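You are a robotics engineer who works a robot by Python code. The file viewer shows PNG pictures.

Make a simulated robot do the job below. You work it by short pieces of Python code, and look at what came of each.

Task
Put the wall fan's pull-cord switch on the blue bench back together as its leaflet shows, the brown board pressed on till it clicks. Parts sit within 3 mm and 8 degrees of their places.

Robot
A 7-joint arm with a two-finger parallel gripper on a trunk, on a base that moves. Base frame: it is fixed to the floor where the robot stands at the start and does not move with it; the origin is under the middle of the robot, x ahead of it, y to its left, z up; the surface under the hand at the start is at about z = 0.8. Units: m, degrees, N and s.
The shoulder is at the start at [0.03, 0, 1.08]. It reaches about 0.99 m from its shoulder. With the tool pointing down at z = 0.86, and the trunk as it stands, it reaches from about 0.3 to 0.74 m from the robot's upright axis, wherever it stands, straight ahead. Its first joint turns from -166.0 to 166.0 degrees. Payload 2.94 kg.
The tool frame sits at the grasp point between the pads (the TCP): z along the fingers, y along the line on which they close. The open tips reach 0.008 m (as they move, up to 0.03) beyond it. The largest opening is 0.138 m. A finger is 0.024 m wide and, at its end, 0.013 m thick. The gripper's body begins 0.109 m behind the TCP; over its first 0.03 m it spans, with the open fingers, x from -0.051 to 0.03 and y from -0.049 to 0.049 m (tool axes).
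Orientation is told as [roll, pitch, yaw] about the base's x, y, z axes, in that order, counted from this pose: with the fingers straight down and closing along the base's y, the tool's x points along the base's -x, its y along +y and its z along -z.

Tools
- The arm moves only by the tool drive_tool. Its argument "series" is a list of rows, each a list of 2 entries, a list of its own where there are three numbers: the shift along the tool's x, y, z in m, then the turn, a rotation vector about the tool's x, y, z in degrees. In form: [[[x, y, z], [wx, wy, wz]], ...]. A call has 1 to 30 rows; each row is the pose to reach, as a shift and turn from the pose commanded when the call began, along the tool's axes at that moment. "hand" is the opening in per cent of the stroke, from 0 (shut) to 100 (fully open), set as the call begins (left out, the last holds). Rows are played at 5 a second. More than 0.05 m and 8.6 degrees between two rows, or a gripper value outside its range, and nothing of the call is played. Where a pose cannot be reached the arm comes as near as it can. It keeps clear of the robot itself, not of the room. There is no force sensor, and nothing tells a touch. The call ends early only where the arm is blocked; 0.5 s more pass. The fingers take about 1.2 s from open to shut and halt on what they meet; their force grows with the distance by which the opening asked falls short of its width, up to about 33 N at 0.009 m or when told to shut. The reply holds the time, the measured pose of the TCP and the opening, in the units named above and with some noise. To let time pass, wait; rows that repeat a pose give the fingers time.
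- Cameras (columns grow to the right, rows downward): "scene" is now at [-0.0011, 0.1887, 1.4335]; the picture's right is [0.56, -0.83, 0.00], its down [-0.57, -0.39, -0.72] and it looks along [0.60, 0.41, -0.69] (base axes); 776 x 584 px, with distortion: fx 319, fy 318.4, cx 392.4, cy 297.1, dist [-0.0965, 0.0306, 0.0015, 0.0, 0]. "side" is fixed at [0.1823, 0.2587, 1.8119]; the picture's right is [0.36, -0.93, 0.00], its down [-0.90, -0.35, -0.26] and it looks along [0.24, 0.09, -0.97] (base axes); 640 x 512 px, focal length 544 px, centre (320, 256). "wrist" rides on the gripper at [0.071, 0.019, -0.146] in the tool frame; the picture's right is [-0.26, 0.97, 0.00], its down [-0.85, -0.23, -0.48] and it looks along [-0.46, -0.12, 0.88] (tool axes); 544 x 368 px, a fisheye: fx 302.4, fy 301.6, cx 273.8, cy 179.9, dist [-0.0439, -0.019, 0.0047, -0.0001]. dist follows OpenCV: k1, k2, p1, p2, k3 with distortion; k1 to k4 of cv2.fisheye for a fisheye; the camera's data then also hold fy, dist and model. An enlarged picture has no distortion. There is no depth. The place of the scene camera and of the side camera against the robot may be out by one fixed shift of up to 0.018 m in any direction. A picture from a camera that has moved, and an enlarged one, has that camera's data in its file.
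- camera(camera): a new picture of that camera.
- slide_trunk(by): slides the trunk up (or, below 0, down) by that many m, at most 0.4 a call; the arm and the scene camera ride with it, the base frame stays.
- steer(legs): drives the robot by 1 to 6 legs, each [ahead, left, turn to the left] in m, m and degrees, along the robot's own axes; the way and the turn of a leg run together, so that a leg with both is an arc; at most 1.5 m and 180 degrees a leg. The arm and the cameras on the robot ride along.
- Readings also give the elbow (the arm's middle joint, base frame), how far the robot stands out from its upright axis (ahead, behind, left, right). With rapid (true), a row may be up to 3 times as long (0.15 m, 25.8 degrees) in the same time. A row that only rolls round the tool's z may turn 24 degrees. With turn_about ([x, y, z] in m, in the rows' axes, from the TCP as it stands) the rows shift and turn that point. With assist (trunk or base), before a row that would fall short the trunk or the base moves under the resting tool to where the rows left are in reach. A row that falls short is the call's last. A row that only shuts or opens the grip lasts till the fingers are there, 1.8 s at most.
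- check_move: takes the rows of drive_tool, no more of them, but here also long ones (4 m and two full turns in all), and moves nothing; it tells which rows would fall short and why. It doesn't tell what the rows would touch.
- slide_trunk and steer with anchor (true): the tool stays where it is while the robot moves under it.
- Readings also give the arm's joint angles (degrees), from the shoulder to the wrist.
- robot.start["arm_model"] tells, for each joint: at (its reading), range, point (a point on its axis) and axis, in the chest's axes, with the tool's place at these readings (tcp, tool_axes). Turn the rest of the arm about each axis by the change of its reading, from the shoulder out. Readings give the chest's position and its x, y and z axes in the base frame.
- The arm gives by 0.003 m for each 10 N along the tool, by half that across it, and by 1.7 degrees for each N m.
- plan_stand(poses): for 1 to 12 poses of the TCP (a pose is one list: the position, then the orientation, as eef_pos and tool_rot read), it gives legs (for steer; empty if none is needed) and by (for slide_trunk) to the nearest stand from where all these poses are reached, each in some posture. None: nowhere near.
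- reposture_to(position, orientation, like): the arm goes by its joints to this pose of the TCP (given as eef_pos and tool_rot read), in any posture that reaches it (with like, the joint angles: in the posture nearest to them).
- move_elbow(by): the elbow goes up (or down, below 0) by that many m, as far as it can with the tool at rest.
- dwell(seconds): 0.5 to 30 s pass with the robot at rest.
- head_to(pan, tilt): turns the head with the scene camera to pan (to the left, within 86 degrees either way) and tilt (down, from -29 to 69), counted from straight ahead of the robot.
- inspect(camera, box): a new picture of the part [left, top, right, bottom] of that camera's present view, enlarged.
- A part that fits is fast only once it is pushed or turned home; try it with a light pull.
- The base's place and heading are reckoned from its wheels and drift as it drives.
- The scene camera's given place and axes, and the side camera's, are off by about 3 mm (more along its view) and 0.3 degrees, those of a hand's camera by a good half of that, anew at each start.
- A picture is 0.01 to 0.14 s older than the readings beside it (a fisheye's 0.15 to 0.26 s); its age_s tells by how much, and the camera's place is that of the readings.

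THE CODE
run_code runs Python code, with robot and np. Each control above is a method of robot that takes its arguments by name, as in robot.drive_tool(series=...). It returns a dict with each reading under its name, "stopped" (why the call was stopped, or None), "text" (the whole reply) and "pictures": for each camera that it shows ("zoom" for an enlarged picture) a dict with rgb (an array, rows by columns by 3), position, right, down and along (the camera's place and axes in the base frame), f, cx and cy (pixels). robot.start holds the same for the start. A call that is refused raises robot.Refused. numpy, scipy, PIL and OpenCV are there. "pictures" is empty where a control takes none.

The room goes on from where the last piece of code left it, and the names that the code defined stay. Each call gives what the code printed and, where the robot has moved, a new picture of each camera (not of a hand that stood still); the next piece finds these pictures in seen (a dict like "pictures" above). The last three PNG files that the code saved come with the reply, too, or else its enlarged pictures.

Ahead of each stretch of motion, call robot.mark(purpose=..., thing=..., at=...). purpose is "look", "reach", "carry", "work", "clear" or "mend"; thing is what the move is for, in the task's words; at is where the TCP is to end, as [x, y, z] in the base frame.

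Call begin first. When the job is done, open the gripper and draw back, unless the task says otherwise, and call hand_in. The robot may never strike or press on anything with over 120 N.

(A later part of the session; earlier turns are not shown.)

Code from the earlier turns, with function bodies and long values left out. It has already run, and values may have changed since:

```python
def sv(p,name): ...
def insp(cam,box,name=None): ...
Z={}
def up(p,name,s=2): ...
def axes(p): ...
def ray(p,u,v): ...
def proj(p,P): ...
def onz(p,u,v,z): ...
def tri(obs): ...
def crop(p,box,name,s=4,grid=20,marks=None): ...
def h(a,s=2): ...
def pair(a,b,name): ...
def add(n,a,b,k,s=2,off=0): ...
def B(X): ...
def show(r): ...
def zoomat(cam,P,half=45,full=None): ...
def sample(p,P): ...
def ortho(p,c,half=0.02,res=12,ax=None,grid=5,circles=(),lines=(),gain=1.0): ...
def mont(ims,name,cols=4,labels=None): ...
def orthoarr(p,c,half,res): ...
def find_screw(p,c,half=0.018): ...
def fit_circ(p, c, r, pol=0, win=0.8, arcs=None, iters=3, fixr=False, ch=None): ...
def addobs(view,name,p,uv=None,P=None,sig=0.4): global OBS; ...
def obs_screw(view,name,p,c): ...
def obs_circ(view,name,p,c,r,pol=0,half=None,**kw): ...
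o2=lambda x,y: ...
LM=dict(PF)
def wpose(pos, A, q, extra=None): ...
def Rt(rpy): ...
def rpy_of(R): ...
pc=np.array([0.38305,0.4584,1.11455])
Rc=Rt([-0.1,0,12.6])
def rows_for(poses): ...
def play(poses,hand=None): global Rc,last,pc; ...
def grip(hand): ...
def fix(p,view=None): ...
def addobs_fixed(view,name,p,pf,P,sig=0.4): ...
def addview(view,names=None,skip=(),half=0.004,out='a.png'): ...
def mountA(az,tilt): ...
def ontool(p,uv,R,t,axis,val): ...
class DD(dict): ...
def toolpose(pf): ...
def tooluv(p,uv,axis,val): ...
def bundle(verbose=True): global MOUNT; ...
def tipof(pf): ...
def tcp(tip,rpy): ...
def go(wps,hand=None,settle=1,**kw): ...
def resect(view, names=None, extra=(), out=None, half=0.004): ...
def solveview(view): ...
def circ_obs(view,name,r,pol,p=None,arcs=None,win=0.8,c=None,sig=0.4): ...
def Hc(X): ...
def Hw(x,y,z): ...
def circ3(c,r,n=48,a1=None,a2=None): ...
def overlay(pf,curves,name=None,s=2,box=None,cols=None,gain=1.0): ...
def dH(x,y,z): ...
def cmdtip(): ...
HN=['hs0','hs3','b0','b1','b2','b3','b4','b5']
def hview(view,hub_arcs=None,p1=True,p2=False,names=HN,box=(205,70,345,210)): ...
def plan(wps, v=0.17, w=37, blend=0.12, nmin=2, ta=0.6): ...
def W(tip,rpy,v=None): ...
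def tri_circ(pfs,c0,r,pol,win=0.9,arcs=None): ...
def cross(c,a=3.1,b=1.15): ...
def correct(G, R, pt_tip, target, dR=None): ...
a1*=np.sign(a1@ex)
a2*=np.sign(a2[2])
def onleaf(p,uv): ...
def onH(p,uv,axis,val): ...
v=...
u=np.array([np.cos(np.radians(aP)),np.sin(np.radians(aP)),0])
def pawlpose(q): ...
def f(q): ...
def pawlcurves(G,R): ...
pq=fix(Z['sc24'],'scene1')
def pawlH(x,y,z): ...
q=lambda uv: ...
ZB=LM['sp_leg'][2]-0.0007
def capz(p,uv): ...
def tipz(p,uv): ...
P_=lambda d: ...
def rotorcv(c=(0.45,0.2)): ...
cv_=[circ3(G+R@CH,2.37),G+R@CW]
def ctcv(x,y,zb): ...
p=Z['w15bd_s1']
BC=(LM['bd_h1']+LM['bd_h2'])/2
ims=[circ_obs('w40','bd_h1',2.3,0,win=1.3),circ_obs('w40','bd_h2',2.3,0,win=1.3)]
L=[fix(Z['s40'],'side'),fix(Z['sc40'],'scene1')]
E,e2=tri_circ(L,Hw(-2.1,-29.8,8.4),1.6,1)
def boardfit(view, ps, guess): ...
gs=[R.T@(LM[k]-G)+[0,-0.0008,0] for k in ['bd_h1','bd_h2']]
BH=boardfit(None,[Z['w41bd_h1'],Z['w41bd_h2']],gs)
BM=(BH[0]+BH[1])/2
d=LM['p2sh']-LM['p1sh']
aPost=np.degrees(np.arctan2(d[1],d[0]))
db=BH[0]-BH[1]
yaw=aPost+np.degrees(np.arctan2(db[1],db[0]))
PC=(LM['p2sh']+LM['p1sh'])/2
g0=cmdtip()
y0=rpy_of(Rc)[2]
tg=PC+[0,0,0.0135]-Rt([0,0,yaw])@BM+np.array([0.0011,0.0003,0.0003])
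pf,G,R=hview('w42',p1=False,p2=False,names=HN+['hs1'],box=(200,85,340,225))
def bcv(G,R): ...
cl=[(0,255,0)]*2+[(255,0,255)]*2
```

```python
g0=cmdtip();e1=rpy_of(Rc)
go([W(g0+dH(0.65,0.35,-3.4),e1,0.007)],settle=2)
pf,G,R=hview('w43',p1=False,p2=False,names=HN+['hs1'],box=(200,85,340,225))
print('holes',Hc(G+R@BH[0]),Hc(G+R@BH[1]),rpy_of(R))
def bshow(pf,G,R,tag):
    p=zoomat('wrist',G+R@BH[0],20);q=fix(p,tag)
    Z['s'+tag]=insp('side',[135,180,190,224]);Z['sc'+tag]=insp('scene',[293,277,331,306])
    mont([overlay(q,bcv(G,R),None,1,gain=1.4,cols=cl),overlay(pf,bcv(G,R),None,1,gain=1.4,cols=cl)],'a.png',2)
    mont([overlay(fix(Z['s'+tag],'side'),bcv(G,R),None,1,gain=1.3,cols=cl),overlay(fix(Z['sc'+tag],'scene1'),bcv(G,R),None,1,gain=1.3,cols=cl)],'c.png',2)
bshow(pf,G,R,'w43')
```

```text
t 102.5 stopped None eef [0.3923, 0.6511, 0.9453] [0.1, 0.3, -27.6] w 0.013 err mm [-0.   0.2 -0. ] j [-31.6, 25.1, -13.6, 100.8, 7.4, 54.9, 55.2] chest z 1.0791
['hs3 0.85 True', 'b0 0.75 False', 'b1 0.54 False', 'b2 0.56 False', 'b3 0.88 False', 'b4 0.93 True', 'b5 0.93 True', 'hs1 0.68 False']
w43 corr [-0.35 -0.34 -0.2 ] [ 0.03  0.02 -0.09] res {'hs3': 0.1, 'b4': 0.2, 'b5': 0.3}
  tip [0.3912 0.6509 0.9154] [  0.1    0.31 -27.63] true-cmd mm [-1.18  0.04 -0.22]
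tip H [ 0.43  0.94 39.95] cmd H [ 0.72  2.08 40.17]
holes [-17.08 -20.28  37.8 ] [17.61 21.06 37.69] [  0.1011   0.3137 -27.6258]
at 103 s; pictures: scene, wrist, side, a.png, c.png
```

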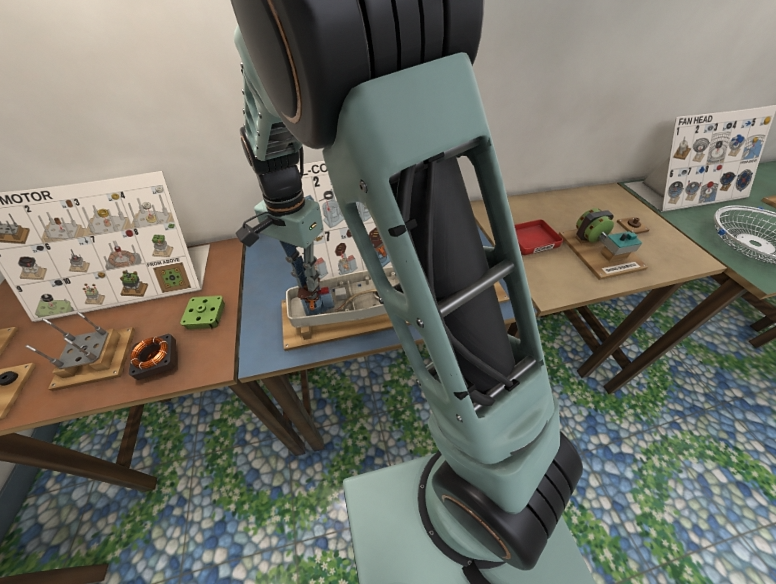

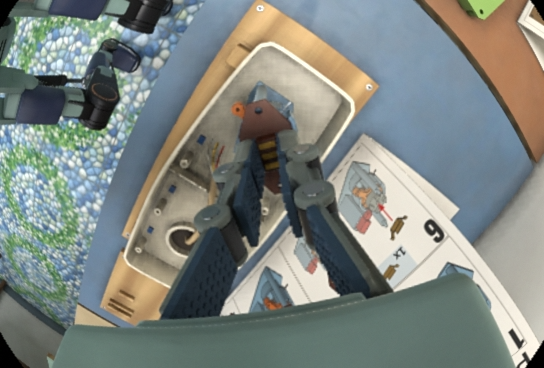

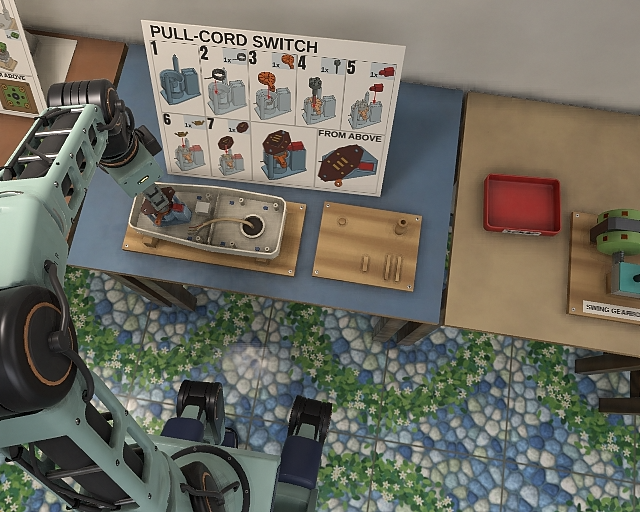

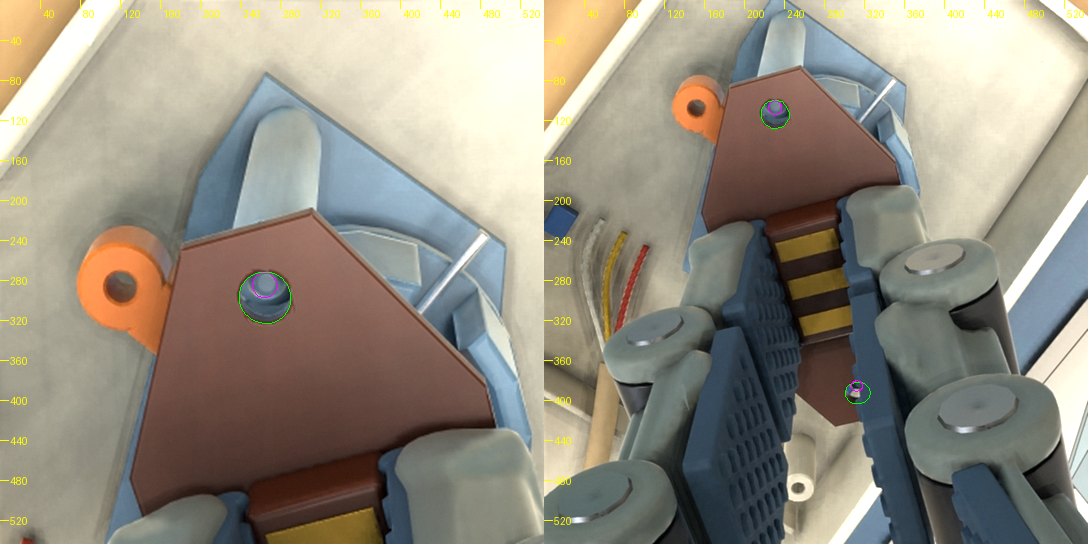

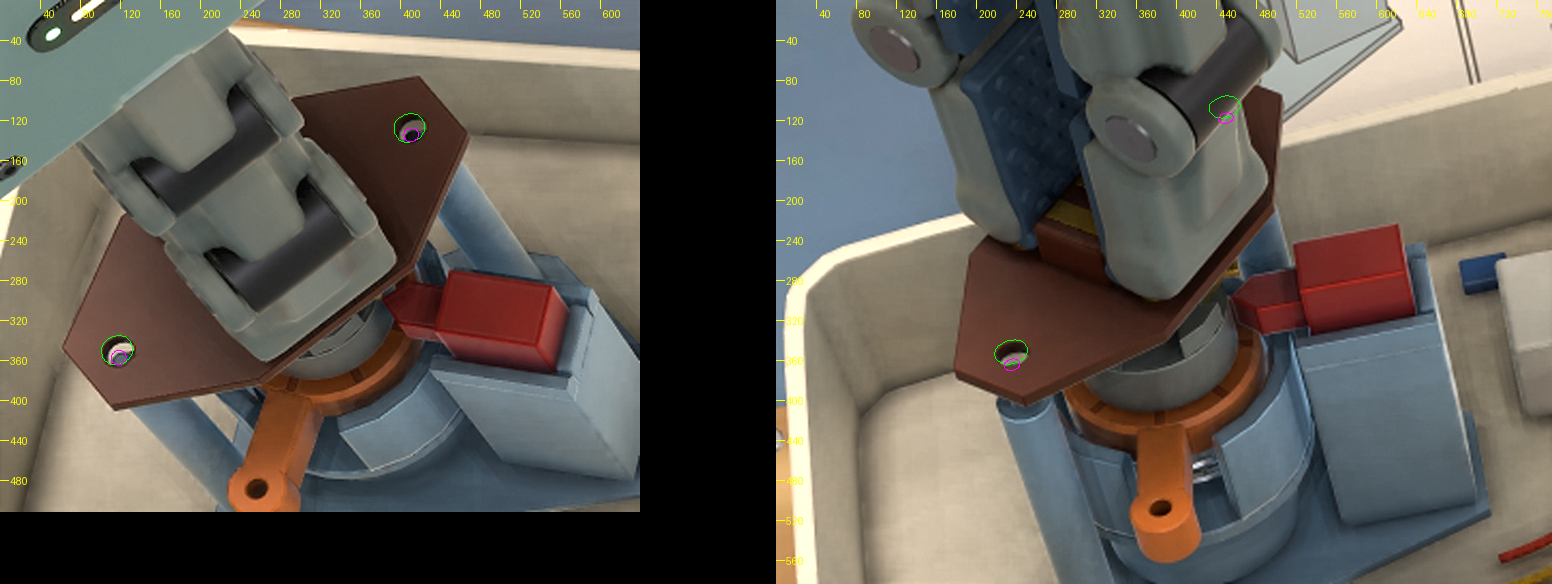

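```python
g0=cmdtip();e1=rpy_of(Rc)
go([W(g0+dH(-0.1,-0.2,-7.5),e1,0.008)],settle=2)
pf,G,R=hview('w44',p1=False,p2=False,names=HN+['hs1'],box=(200,85,340,225))
print('holes',Hc(G+R@BH[0]),Hc(G+R@BH[1]),rpy_of(R))
bshow(pf,G,R,'w44')
```

```text
t 104.6 stopped None eef [0.3919, 0.6504, 0.9387] [0.0, 0.3, -27.6] w 0.013 err mm [-0.2 -0.5  0.9] j [-31.6, 25.8, -13.5, 101.2, 7.4, 54.1, 55.3] chest z 1.0791
['hs0 0.86 True', 'hs3 0.85 True', 'b0 0.87 True', 'b1 0.45 False', 'b2 0.54 False', 'b3 0.88 False', 'b4 0.93 True', 'b5 0.92 True', 'hs1 0.64 False']
w44 corr [ 0.81  0.13 -0.48] [ 0.06 -0.06 -0.1 ] res {'hs0': 0.5, 'hs3': 0.5, 'b0': 0.8, 'b4': 0.5, 'b5': 0.1}
  tip [0.3906 0.651  0.9085] [  0.03   0.21 -27.6 ] true-cmd mm [-1.51  0.12  0.35]
tip H [ 0.18  0.44 33.02] cmd H [ 0.62  1.88 32.67]
holes [-17.33 -20.79  30.83] [17.35 20.56 30.82] [  0.026    0.2108 -27.6005]
at 105 s; pictures: scene, wrist, side, a.png, c.png
```

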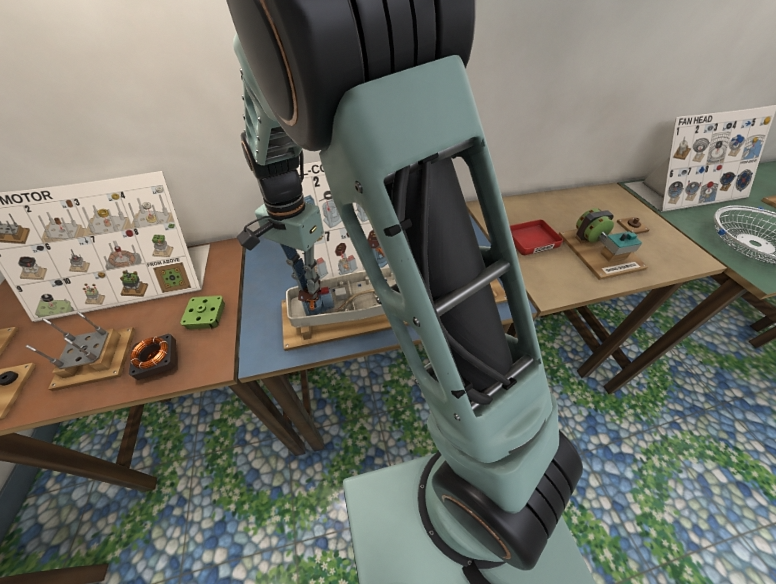

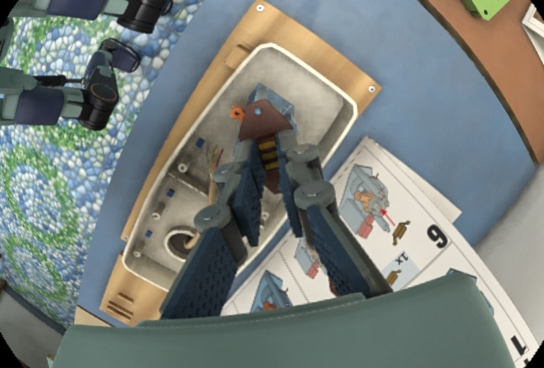

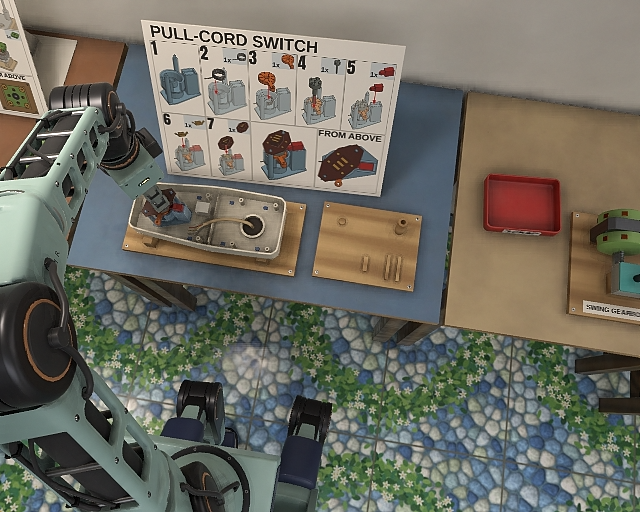

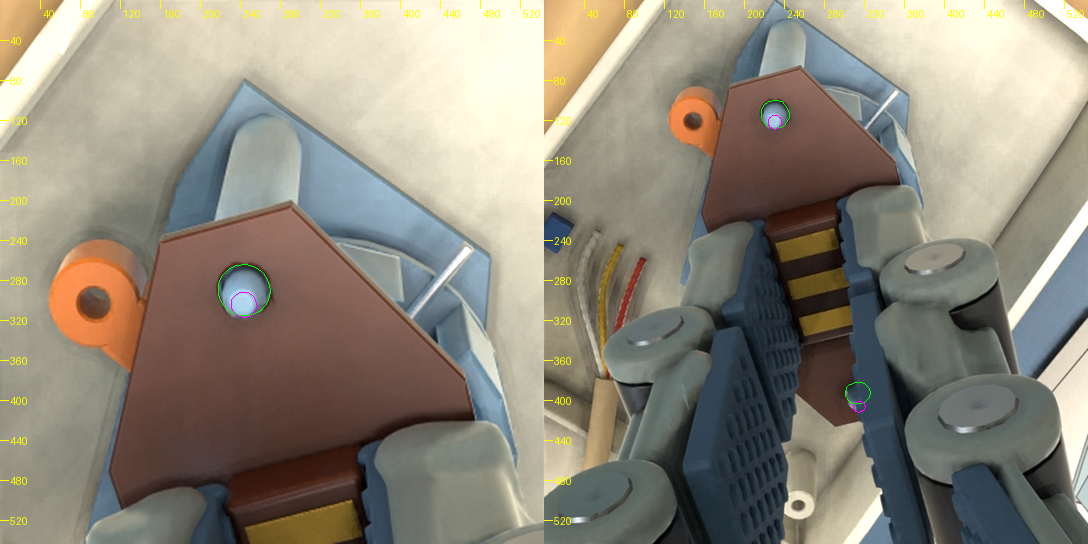

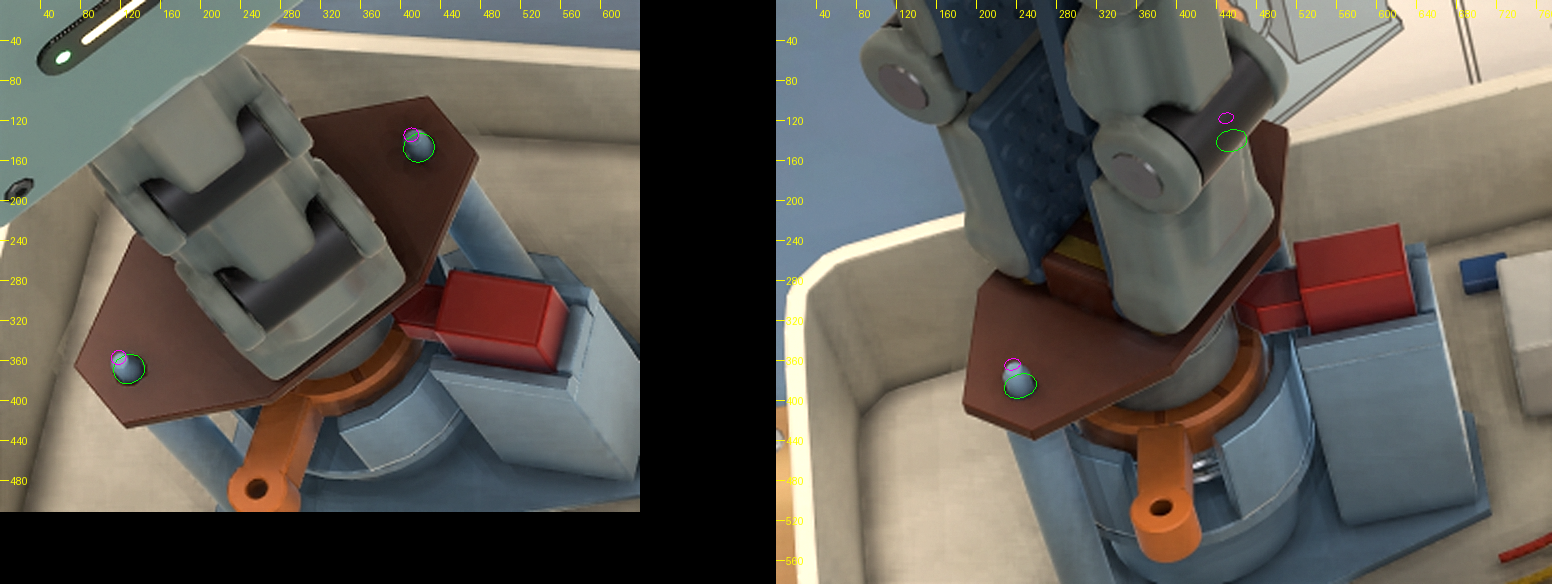

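```python
g0=cmdtip();e1=rpy_of(Rc);GP0=g0.copy()
robot.mark(purpose='work',thing='brown board',at=tcp(g0+dH(0,0,-1.5),e1)[0].tolist())
go([W(g0+dH(0,0.05,-7.5),e1,0.006)],settle=3)
def bstate(tag):
    pf,G,R=hview(tag,p1=False,p2=False,names=HN+['hs1'],box=(200,85,340,225))
    print('holes by hand',Hc(G+R@BH[0]),Hc(G+R@BH[1]),rpy_of(R))
    bshow(pf,G,R,tag)
    # board corners, independent of the hand
    return pf,G,R
pf,G,R=bstate('w45')
```

```text
t 107.3 stopped None eef [0.3918, 0.6503, 0.9387] [0.3, 0.2, -27.6] w 0.013 err mm [-0.4 -0.6  8.4] j [-31.5, 25.8, -13.4, 101.2, 7.6, 53.7, 55.1] chest z 1.0798
['hs3 0.85 True', 'b0 0.82 True', 'b1 0.47 False', 'b2 0.53 False', 'b3 0.88 False', 'b4 0.93 True', 'b5 0.92 True', 'hs1 0.69 True']
w45 corr [-0.2   0.29 -0.43] [-0.02 -0.05  0.02] res {'hs3': 0.1, 'b0': 0.2, 'b4': 0.6, 'b5': 0.3, 'hs1': 0.5}
  tip [0.3905 0.651  0.9084] [  0.38   0.15 -27.57] true-cmd mm [-1.65  0.08  7.77]
tip H [ 0.19  0.34 32.94] cmd H [ 0.62  1.93 25.17]
holes by hand [-17.31 -20.89  30.71] [17.34 20.48 30.76] [  0.3826   0.1454 -27.5725]
at 107 s; pictures: scene, wrist, side, a.png, c.png
```

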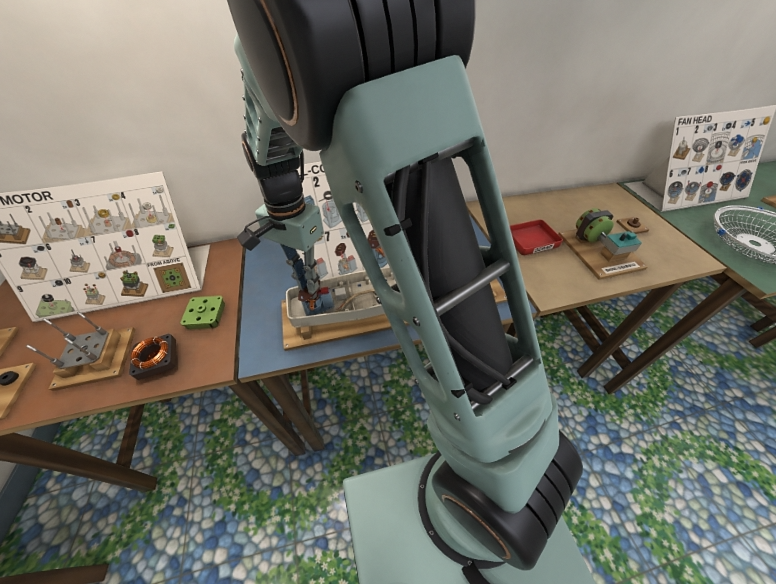

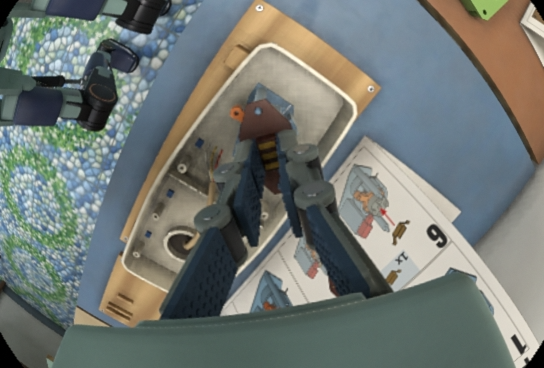

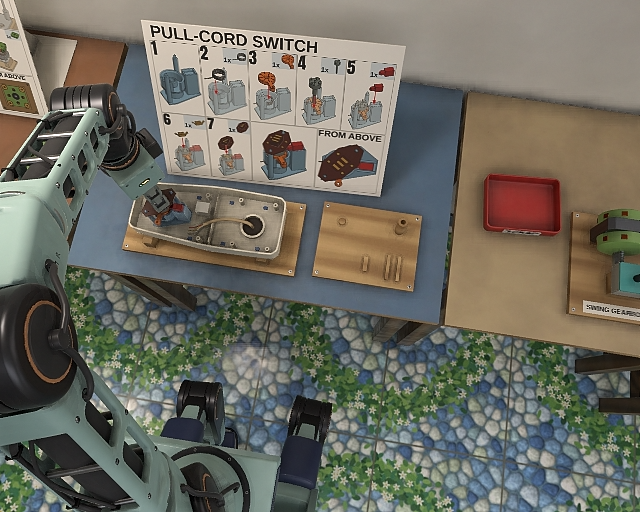

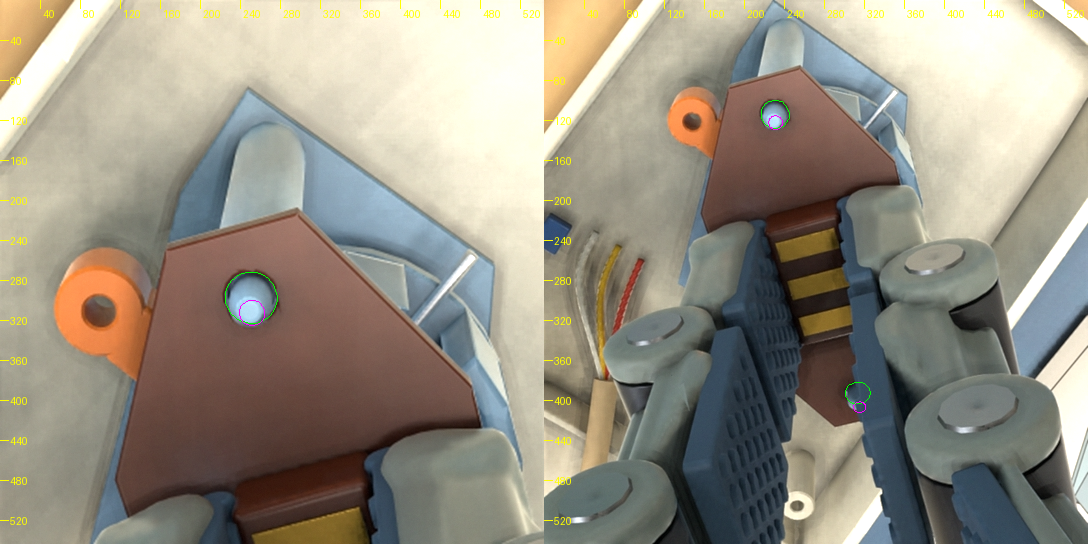

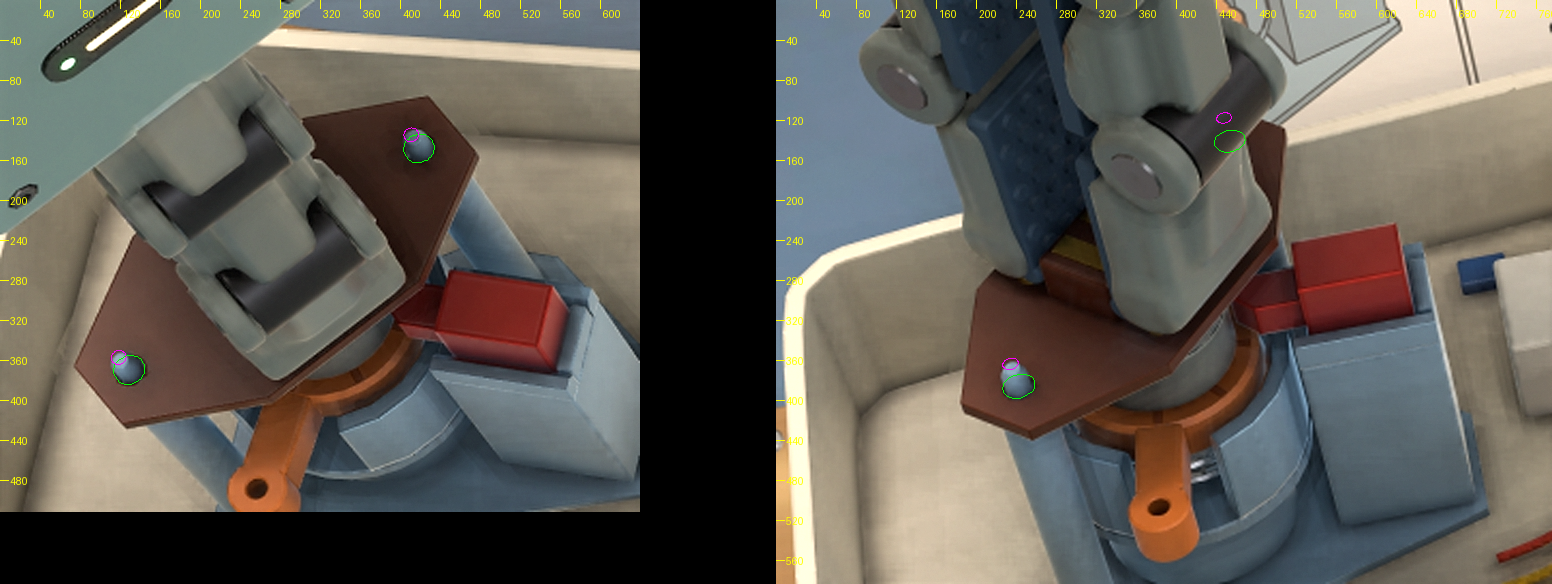

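```python
pl=fix(Z['lf'],'side');c8=onleaf(pl,(150,215))
im8=ortho(pl,c8,0.048,12,ax=(a1,a2),grid=0,gain=1.6);im8.save('a.png')
p=insp('scene',[298,292,314,304]);pq=fix(p,'scene1')
T=lambda x,y,z:G+R@np.array([BM[0]*1e3+x,BM[1]*1e3+y,BM[2]*1e3+z])/1e3
ol=[(33.8,-6),(33.8,6),(14,17),(-14,17),(-33.8,6),(-33.8,-6),(-14,-17),(14,-17),(33.8,-6)]
cv_=[np.array([T(x,y,z) for x,y in ol]) for z in (0,2.5)]
u,v=proj(pq,LM['p1sh']);box=(int(u-90),int(v-90),int(u+90),int(v+70))
mont([overlay(pq,[],None,4,box,gain=1.7),overlay(pq,cv_+[circ3(LM['p1sh'],4)],None,4,box,gain=1.7)],'b.png',2)
```

```text
Traceback (most recent call last):
  File "code80", line 2, in <module>
    pl=fix(Z['lf'],'side');c8=onleaf(pl,(150,215))
                              ~~~~~~^^^^^^^^^^^^^^
  File "code53", line 6, in onleaf
    o,d=ray(p,*uv);return o+d*((cs.mean(0)-o)@n)/(d@n)
                               ~~~~~~~~~~~~~~^~
numpy._core._exceptions._UFuncNoLoopError: ufunc 'matmul' did not contain a loop with signature matching types (dtype('float64'), dtype('<U5')) -> None
at 107 s; pictures: none, as the robot has not moved
```

```python
n=np.cross(a1,a2)
pl=fix(Z['lf'],'side');c8=onleaf(pl,(170,235))
im8=ortho(pl,c8,0.052,11,ax=(a1,a2),grid=0,gain=1.6);im8.save('a.png')
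p=insp('scene',[298,292,314,304]);pq=fix(p,'scene1')
T=lambda x,y,z:G+R@np.array([BM[0]*1e3+x,BM[1]*1e3+y,BM[2]*1e3+z])/1e3
ol=[(33.8,-6),(33.8,6),(14,17),(-14,17),(-33.8,6),(-33.8,-6),(-14,-17),(14,-17),(33.8,-6)]
cv_=[np.array([T(x,y,z) for x,y in ol]) for z in (0,2.5)]
u,v=proj(pq,LM['p1sh']);box=(int(u-90),int(v-90),int(u+90),int(v+70))
mont([overlay(pq,[],None,4,box,gain=1.7),overlay(pq,cv_+[circ3(LM['p1sh'],4)],None,4,box,gain=1.7)],'b.png',2)
```

```text
at 107 s; pictures: a.png, b.png
```

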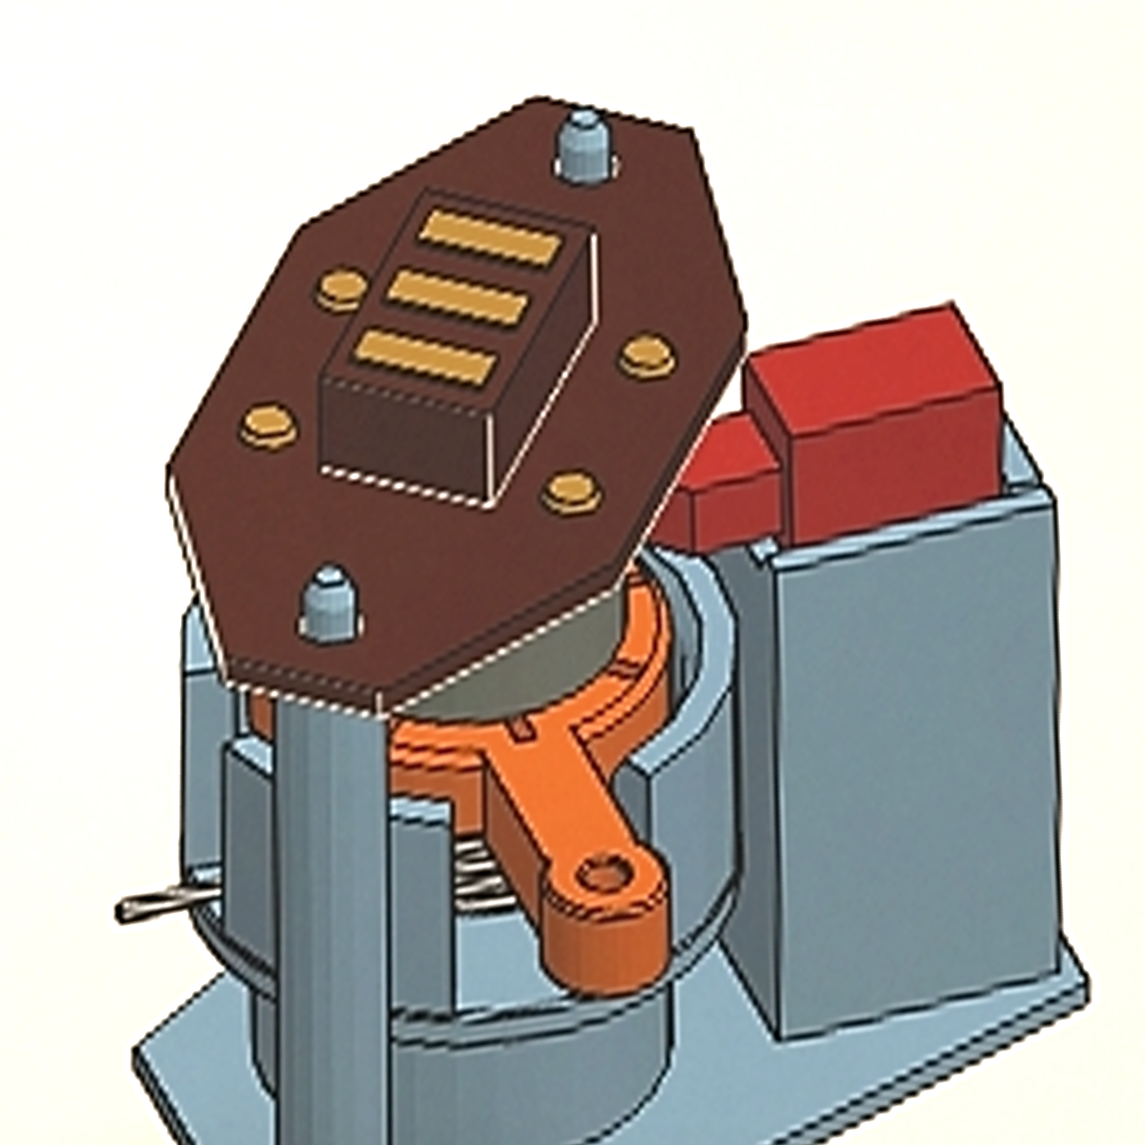

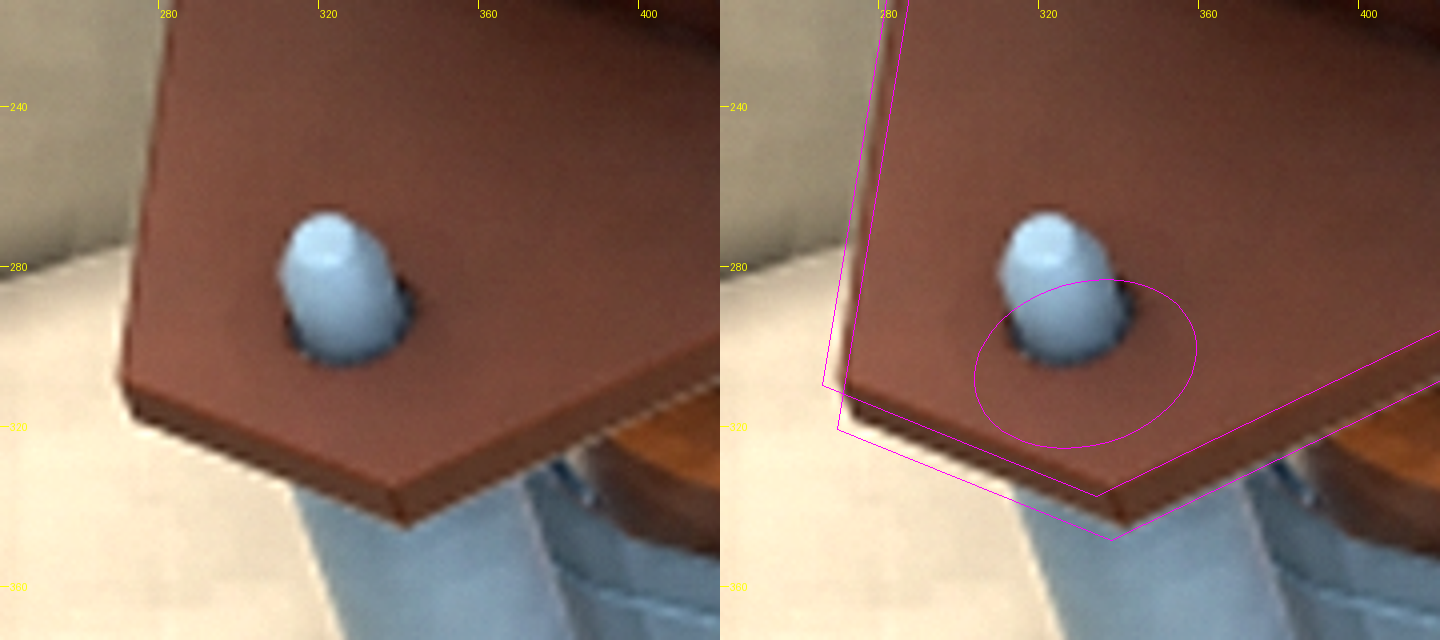

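```python
g0=cmdtip();e1=rpy_of(Rc)
robot.mark(purpose='work',thing='brown board',at=pc.tolist())
go([W(g0+dH(0,0,7.8),e1,0.012),W(g0+dH(0,0,10.3),e1,0.005)],settle=3)
pf,G,R=bstate('w46')
```

```text
t 109.8 stopped None eef [0.3915, 0.6503, 0.9411] [0.0, 0.2, -27.6] w 0.013 err mm [-0.7 -0.6  0.5] j [-31.5, 25.4, -13.4, 101.1, 7.4, 54.3, 55.2] chest z 1.0792
['hs0 0.87 True', 'hs3 0.85 True', 'b0 0.69 False', 'b1 0.56 False', 'b2 0.49 False', 'b3 0.88 False', 'b4 0.93 True', 'b5 0.93 True', 'hs1 0.68 False']
w46 corr [ 0.21 -0.21 -1.21] [-0.03 -0.   -0.01] res {'hs0': 0.2, 'hs3': 0.2, 'b4': 0.4, 'b5': 0.4}
  tip [0.3906 0.6512 0.9117] [  0.17   0.26 -27.59] true-cmd mm [-1.57  0.25  0.71]
tip H [ 0.04  0.45 36.18] cmd H [ 0.62  1.93 35.47]
holes by hand [-17.46 -20.78  34.01] [17.2  20.58 33.95] [  0.17     0.2604 -27.5909]
at 110 s; pictures: scene, wrist, side, a.png, c.png
```

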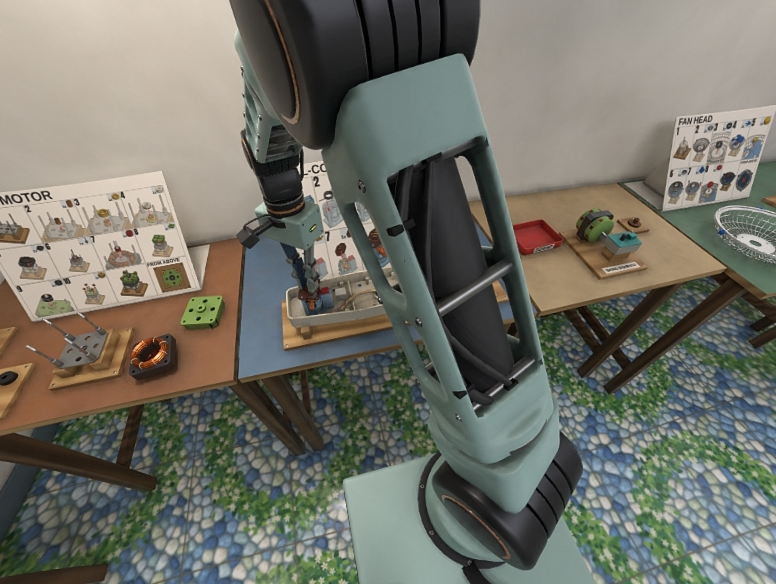

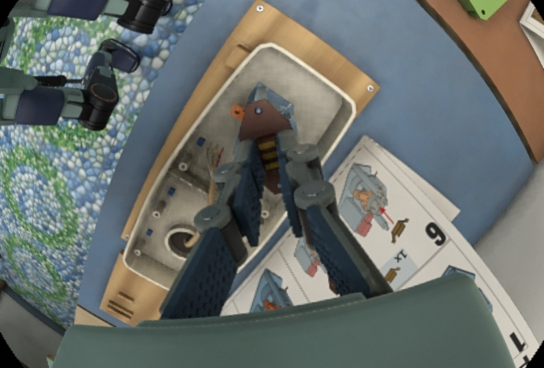

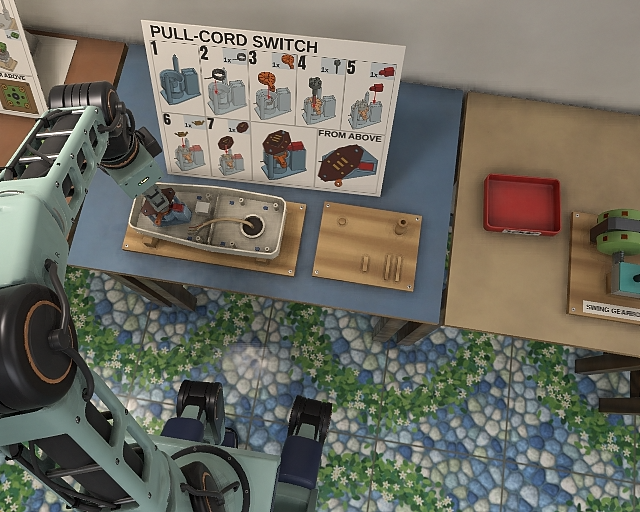

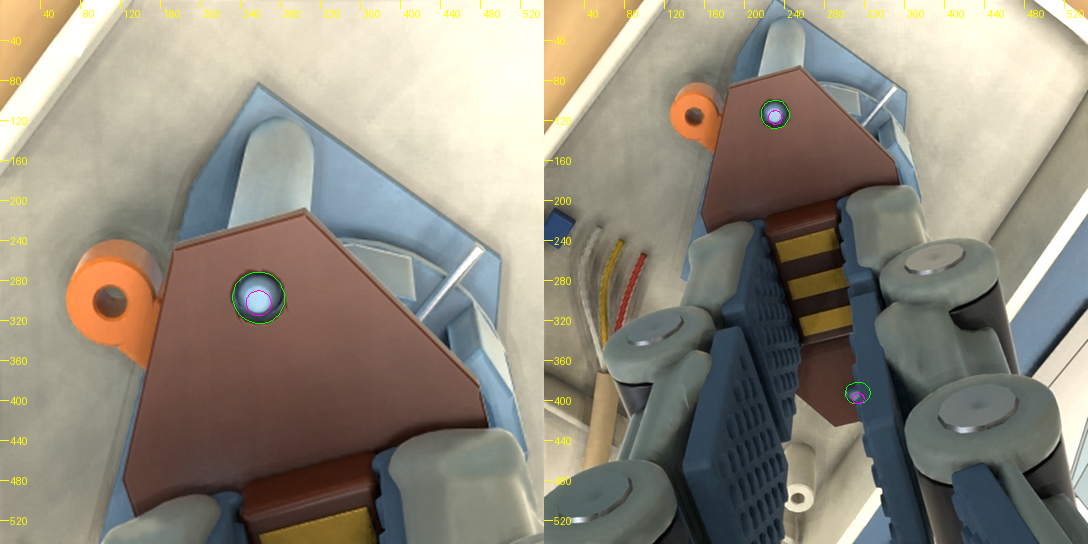

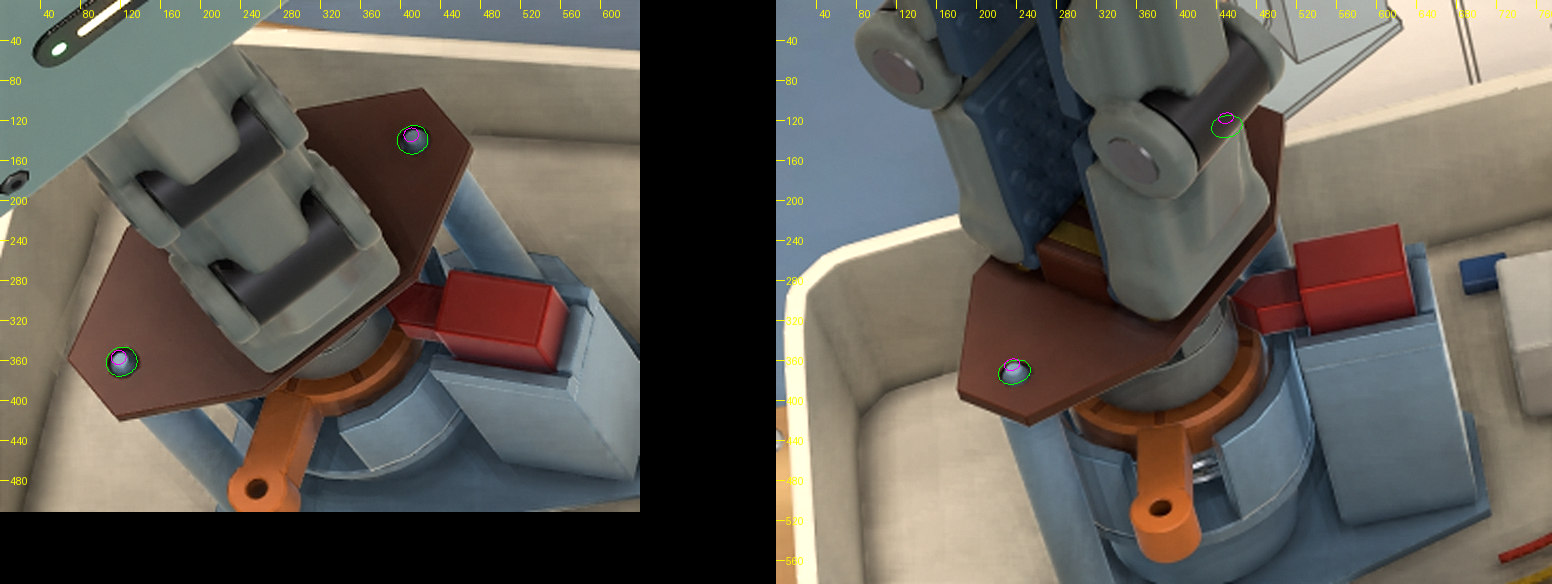

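```python
e1=rpy_of(Rc)
robot.mark(purpose='mend',thing='brown board',at=tcp(Hw(0.62,1.93,33),e1)[0].tolist())
go([W(Hw(0.62,1.93,48),e1,0.02)],settle=0)
go([W(Hw(0.62,1.9,40.6),e1,0.012)],settle=2)
pf,G,R=bstate('w47')
```

```text
t 111.4 stopped None eef [0.3922, 0.6507, 0.9536] [0.0, 0.2, -27.6] w 0.013 err mm [ 0.  -0.2  0.4] j [-31.7, 24.5, -13.5, 100.3, 7.1, 56.1, 55.5] chest z 1.0792
t 113.3 stopped None eef [0.3902, 0.6513, 0.9444] [0.0, 0.2, -27.6] w 0.013 err mm [-1.9  0.4 -1.4] j [-31.6, 25.0, -13.4, 101.0, 7.3, 54.8, 55.4] chest z 1.0792
['hs0 0.86 True', 'hs3 0.85 True', 'b0 0.86 True', 'b1 0.54 False', 'b2 0.49 False', 'b3 0.86 False', 'b4 0.92 True', 'b5 0.92 True', 'hs1 0.74 True']
w47 corr [-0.42  0.17 -0.09] [ 0.05 -0.03  0.04] res {'hs0': 0.3, 'hs3': 0.2, 'b0': 0.6, 'b4': 0.5, 'b5': 0.4, 'hs1': 0.6}
  tip [0.3898 0.651  0.9154] [  0.19   0.31 -27.6 ] true-cmd mm [-2.37  0.06 -0.66]
tip H [ 0.05 -0.41 39.94] cmd H [ 0.62  1.9  40.6 ]
holes by hand [-17.46 -21.63  37.79] [17.21 19.72 37.69] [  0.195    0.3078 -27.6007]
at 113 s; pictures: scene, wrist, side, a.png, c.png
```

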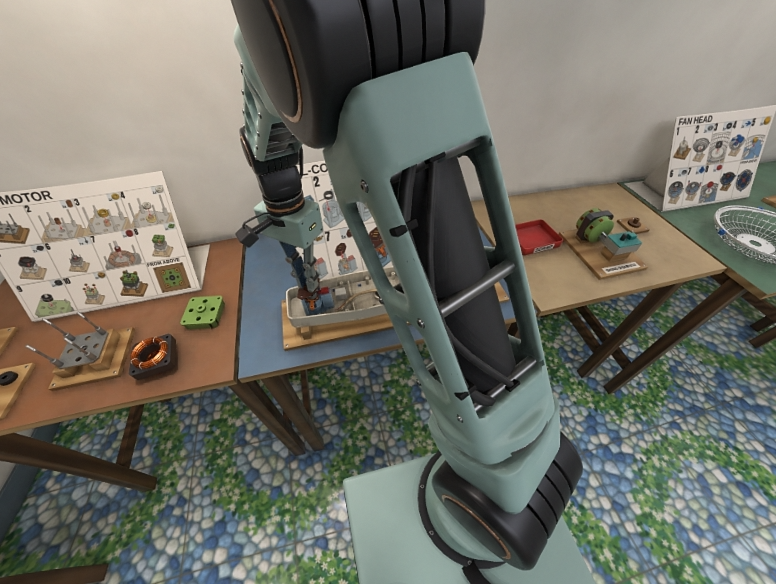

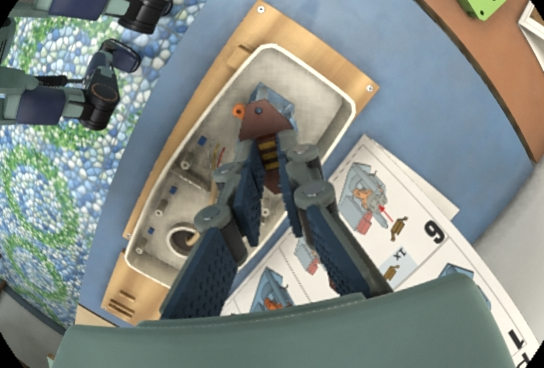

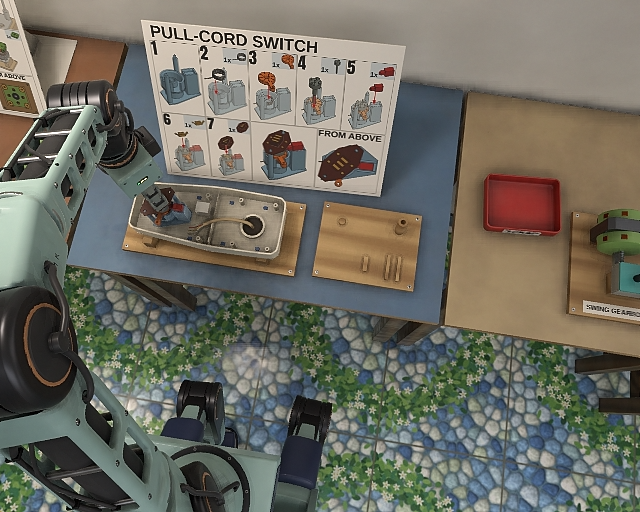

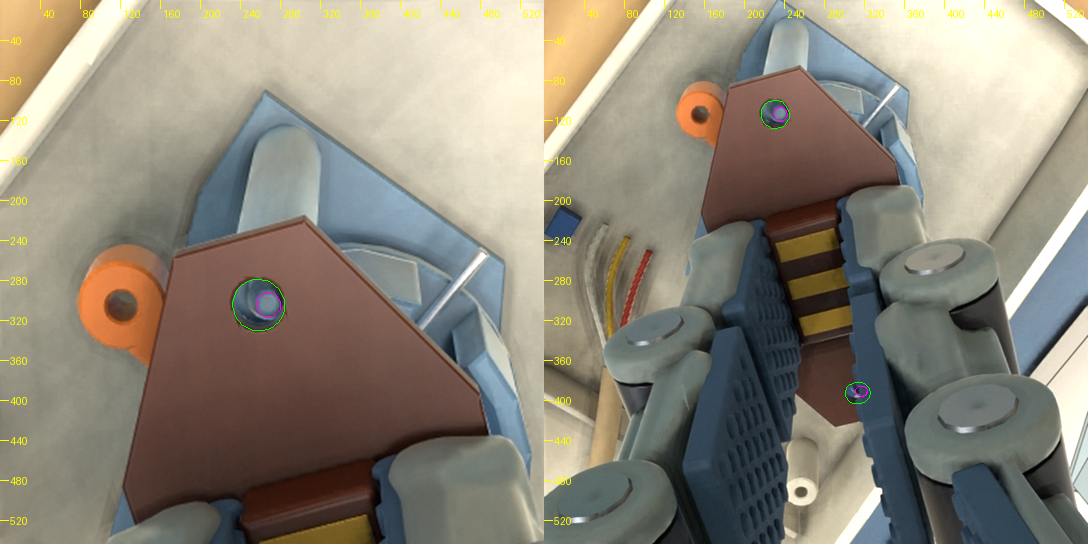

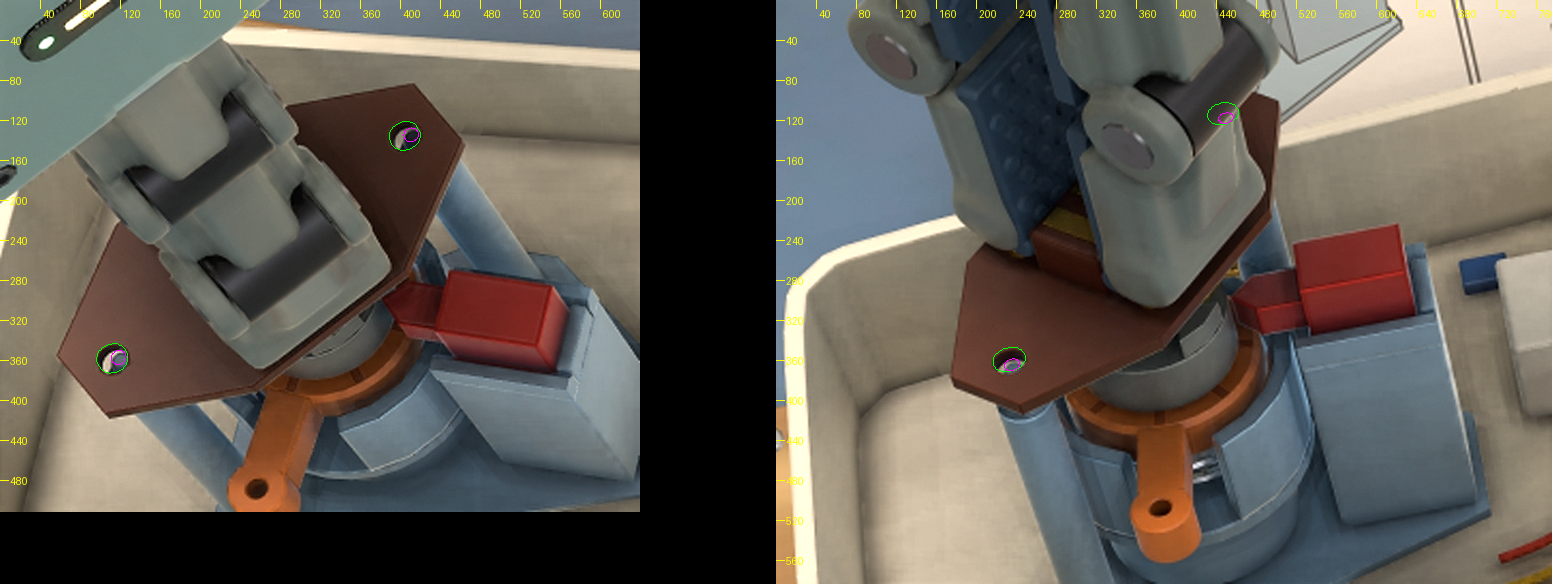

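```python
e1=rpy_of(Rc)
go([W(Hw(0.66,2.45,40.5),e1,0.002),W(Hw(0.66,2.45,34.6),e1,0.007)],settle=2)
pf,G,R=bstate('w48')
```

```text
t 115.6 stopped None eef [0.392, 0.65, 0.9397] [0.0, 0.2, -27.6] w 0.013 err mm [-0.7 -1.  -0.1] j [-31.4, 25.6, -13.3, 101.1, 7.4, 54.2, 55.2] chest z 1.0792
['hs3 0.85 True', 'b0 0.67 False', 'b1 0.53 False', 'b2 0.49 False', 'b3 0.87 False', 'b4 0.93 True', 'b5 0.92 True', 'hs1 0.64 False']
w48 corr [-0.53  0.39 -0.33] [0.03 0.05 0.01] res {'hs3': 0.1, 'b4': 0.2, 'b5': 0.2}
  tip [0.391  0.6512 0.91  ] [  0.17   0.27 -27.59] true-cmd mm [-1.67  0.2  -0.05]
tip H [ 0.11  0.86 34.55] cmd H [ 0.66  2.45 34.6 ]
holes by hand [-17.39 -20.37  32.38] [17.27 20.99 32.31] [  0.1687   0.2741 -27.5895]
at 116 s; pictures: scene, wrist, side, a.png, c.png
```

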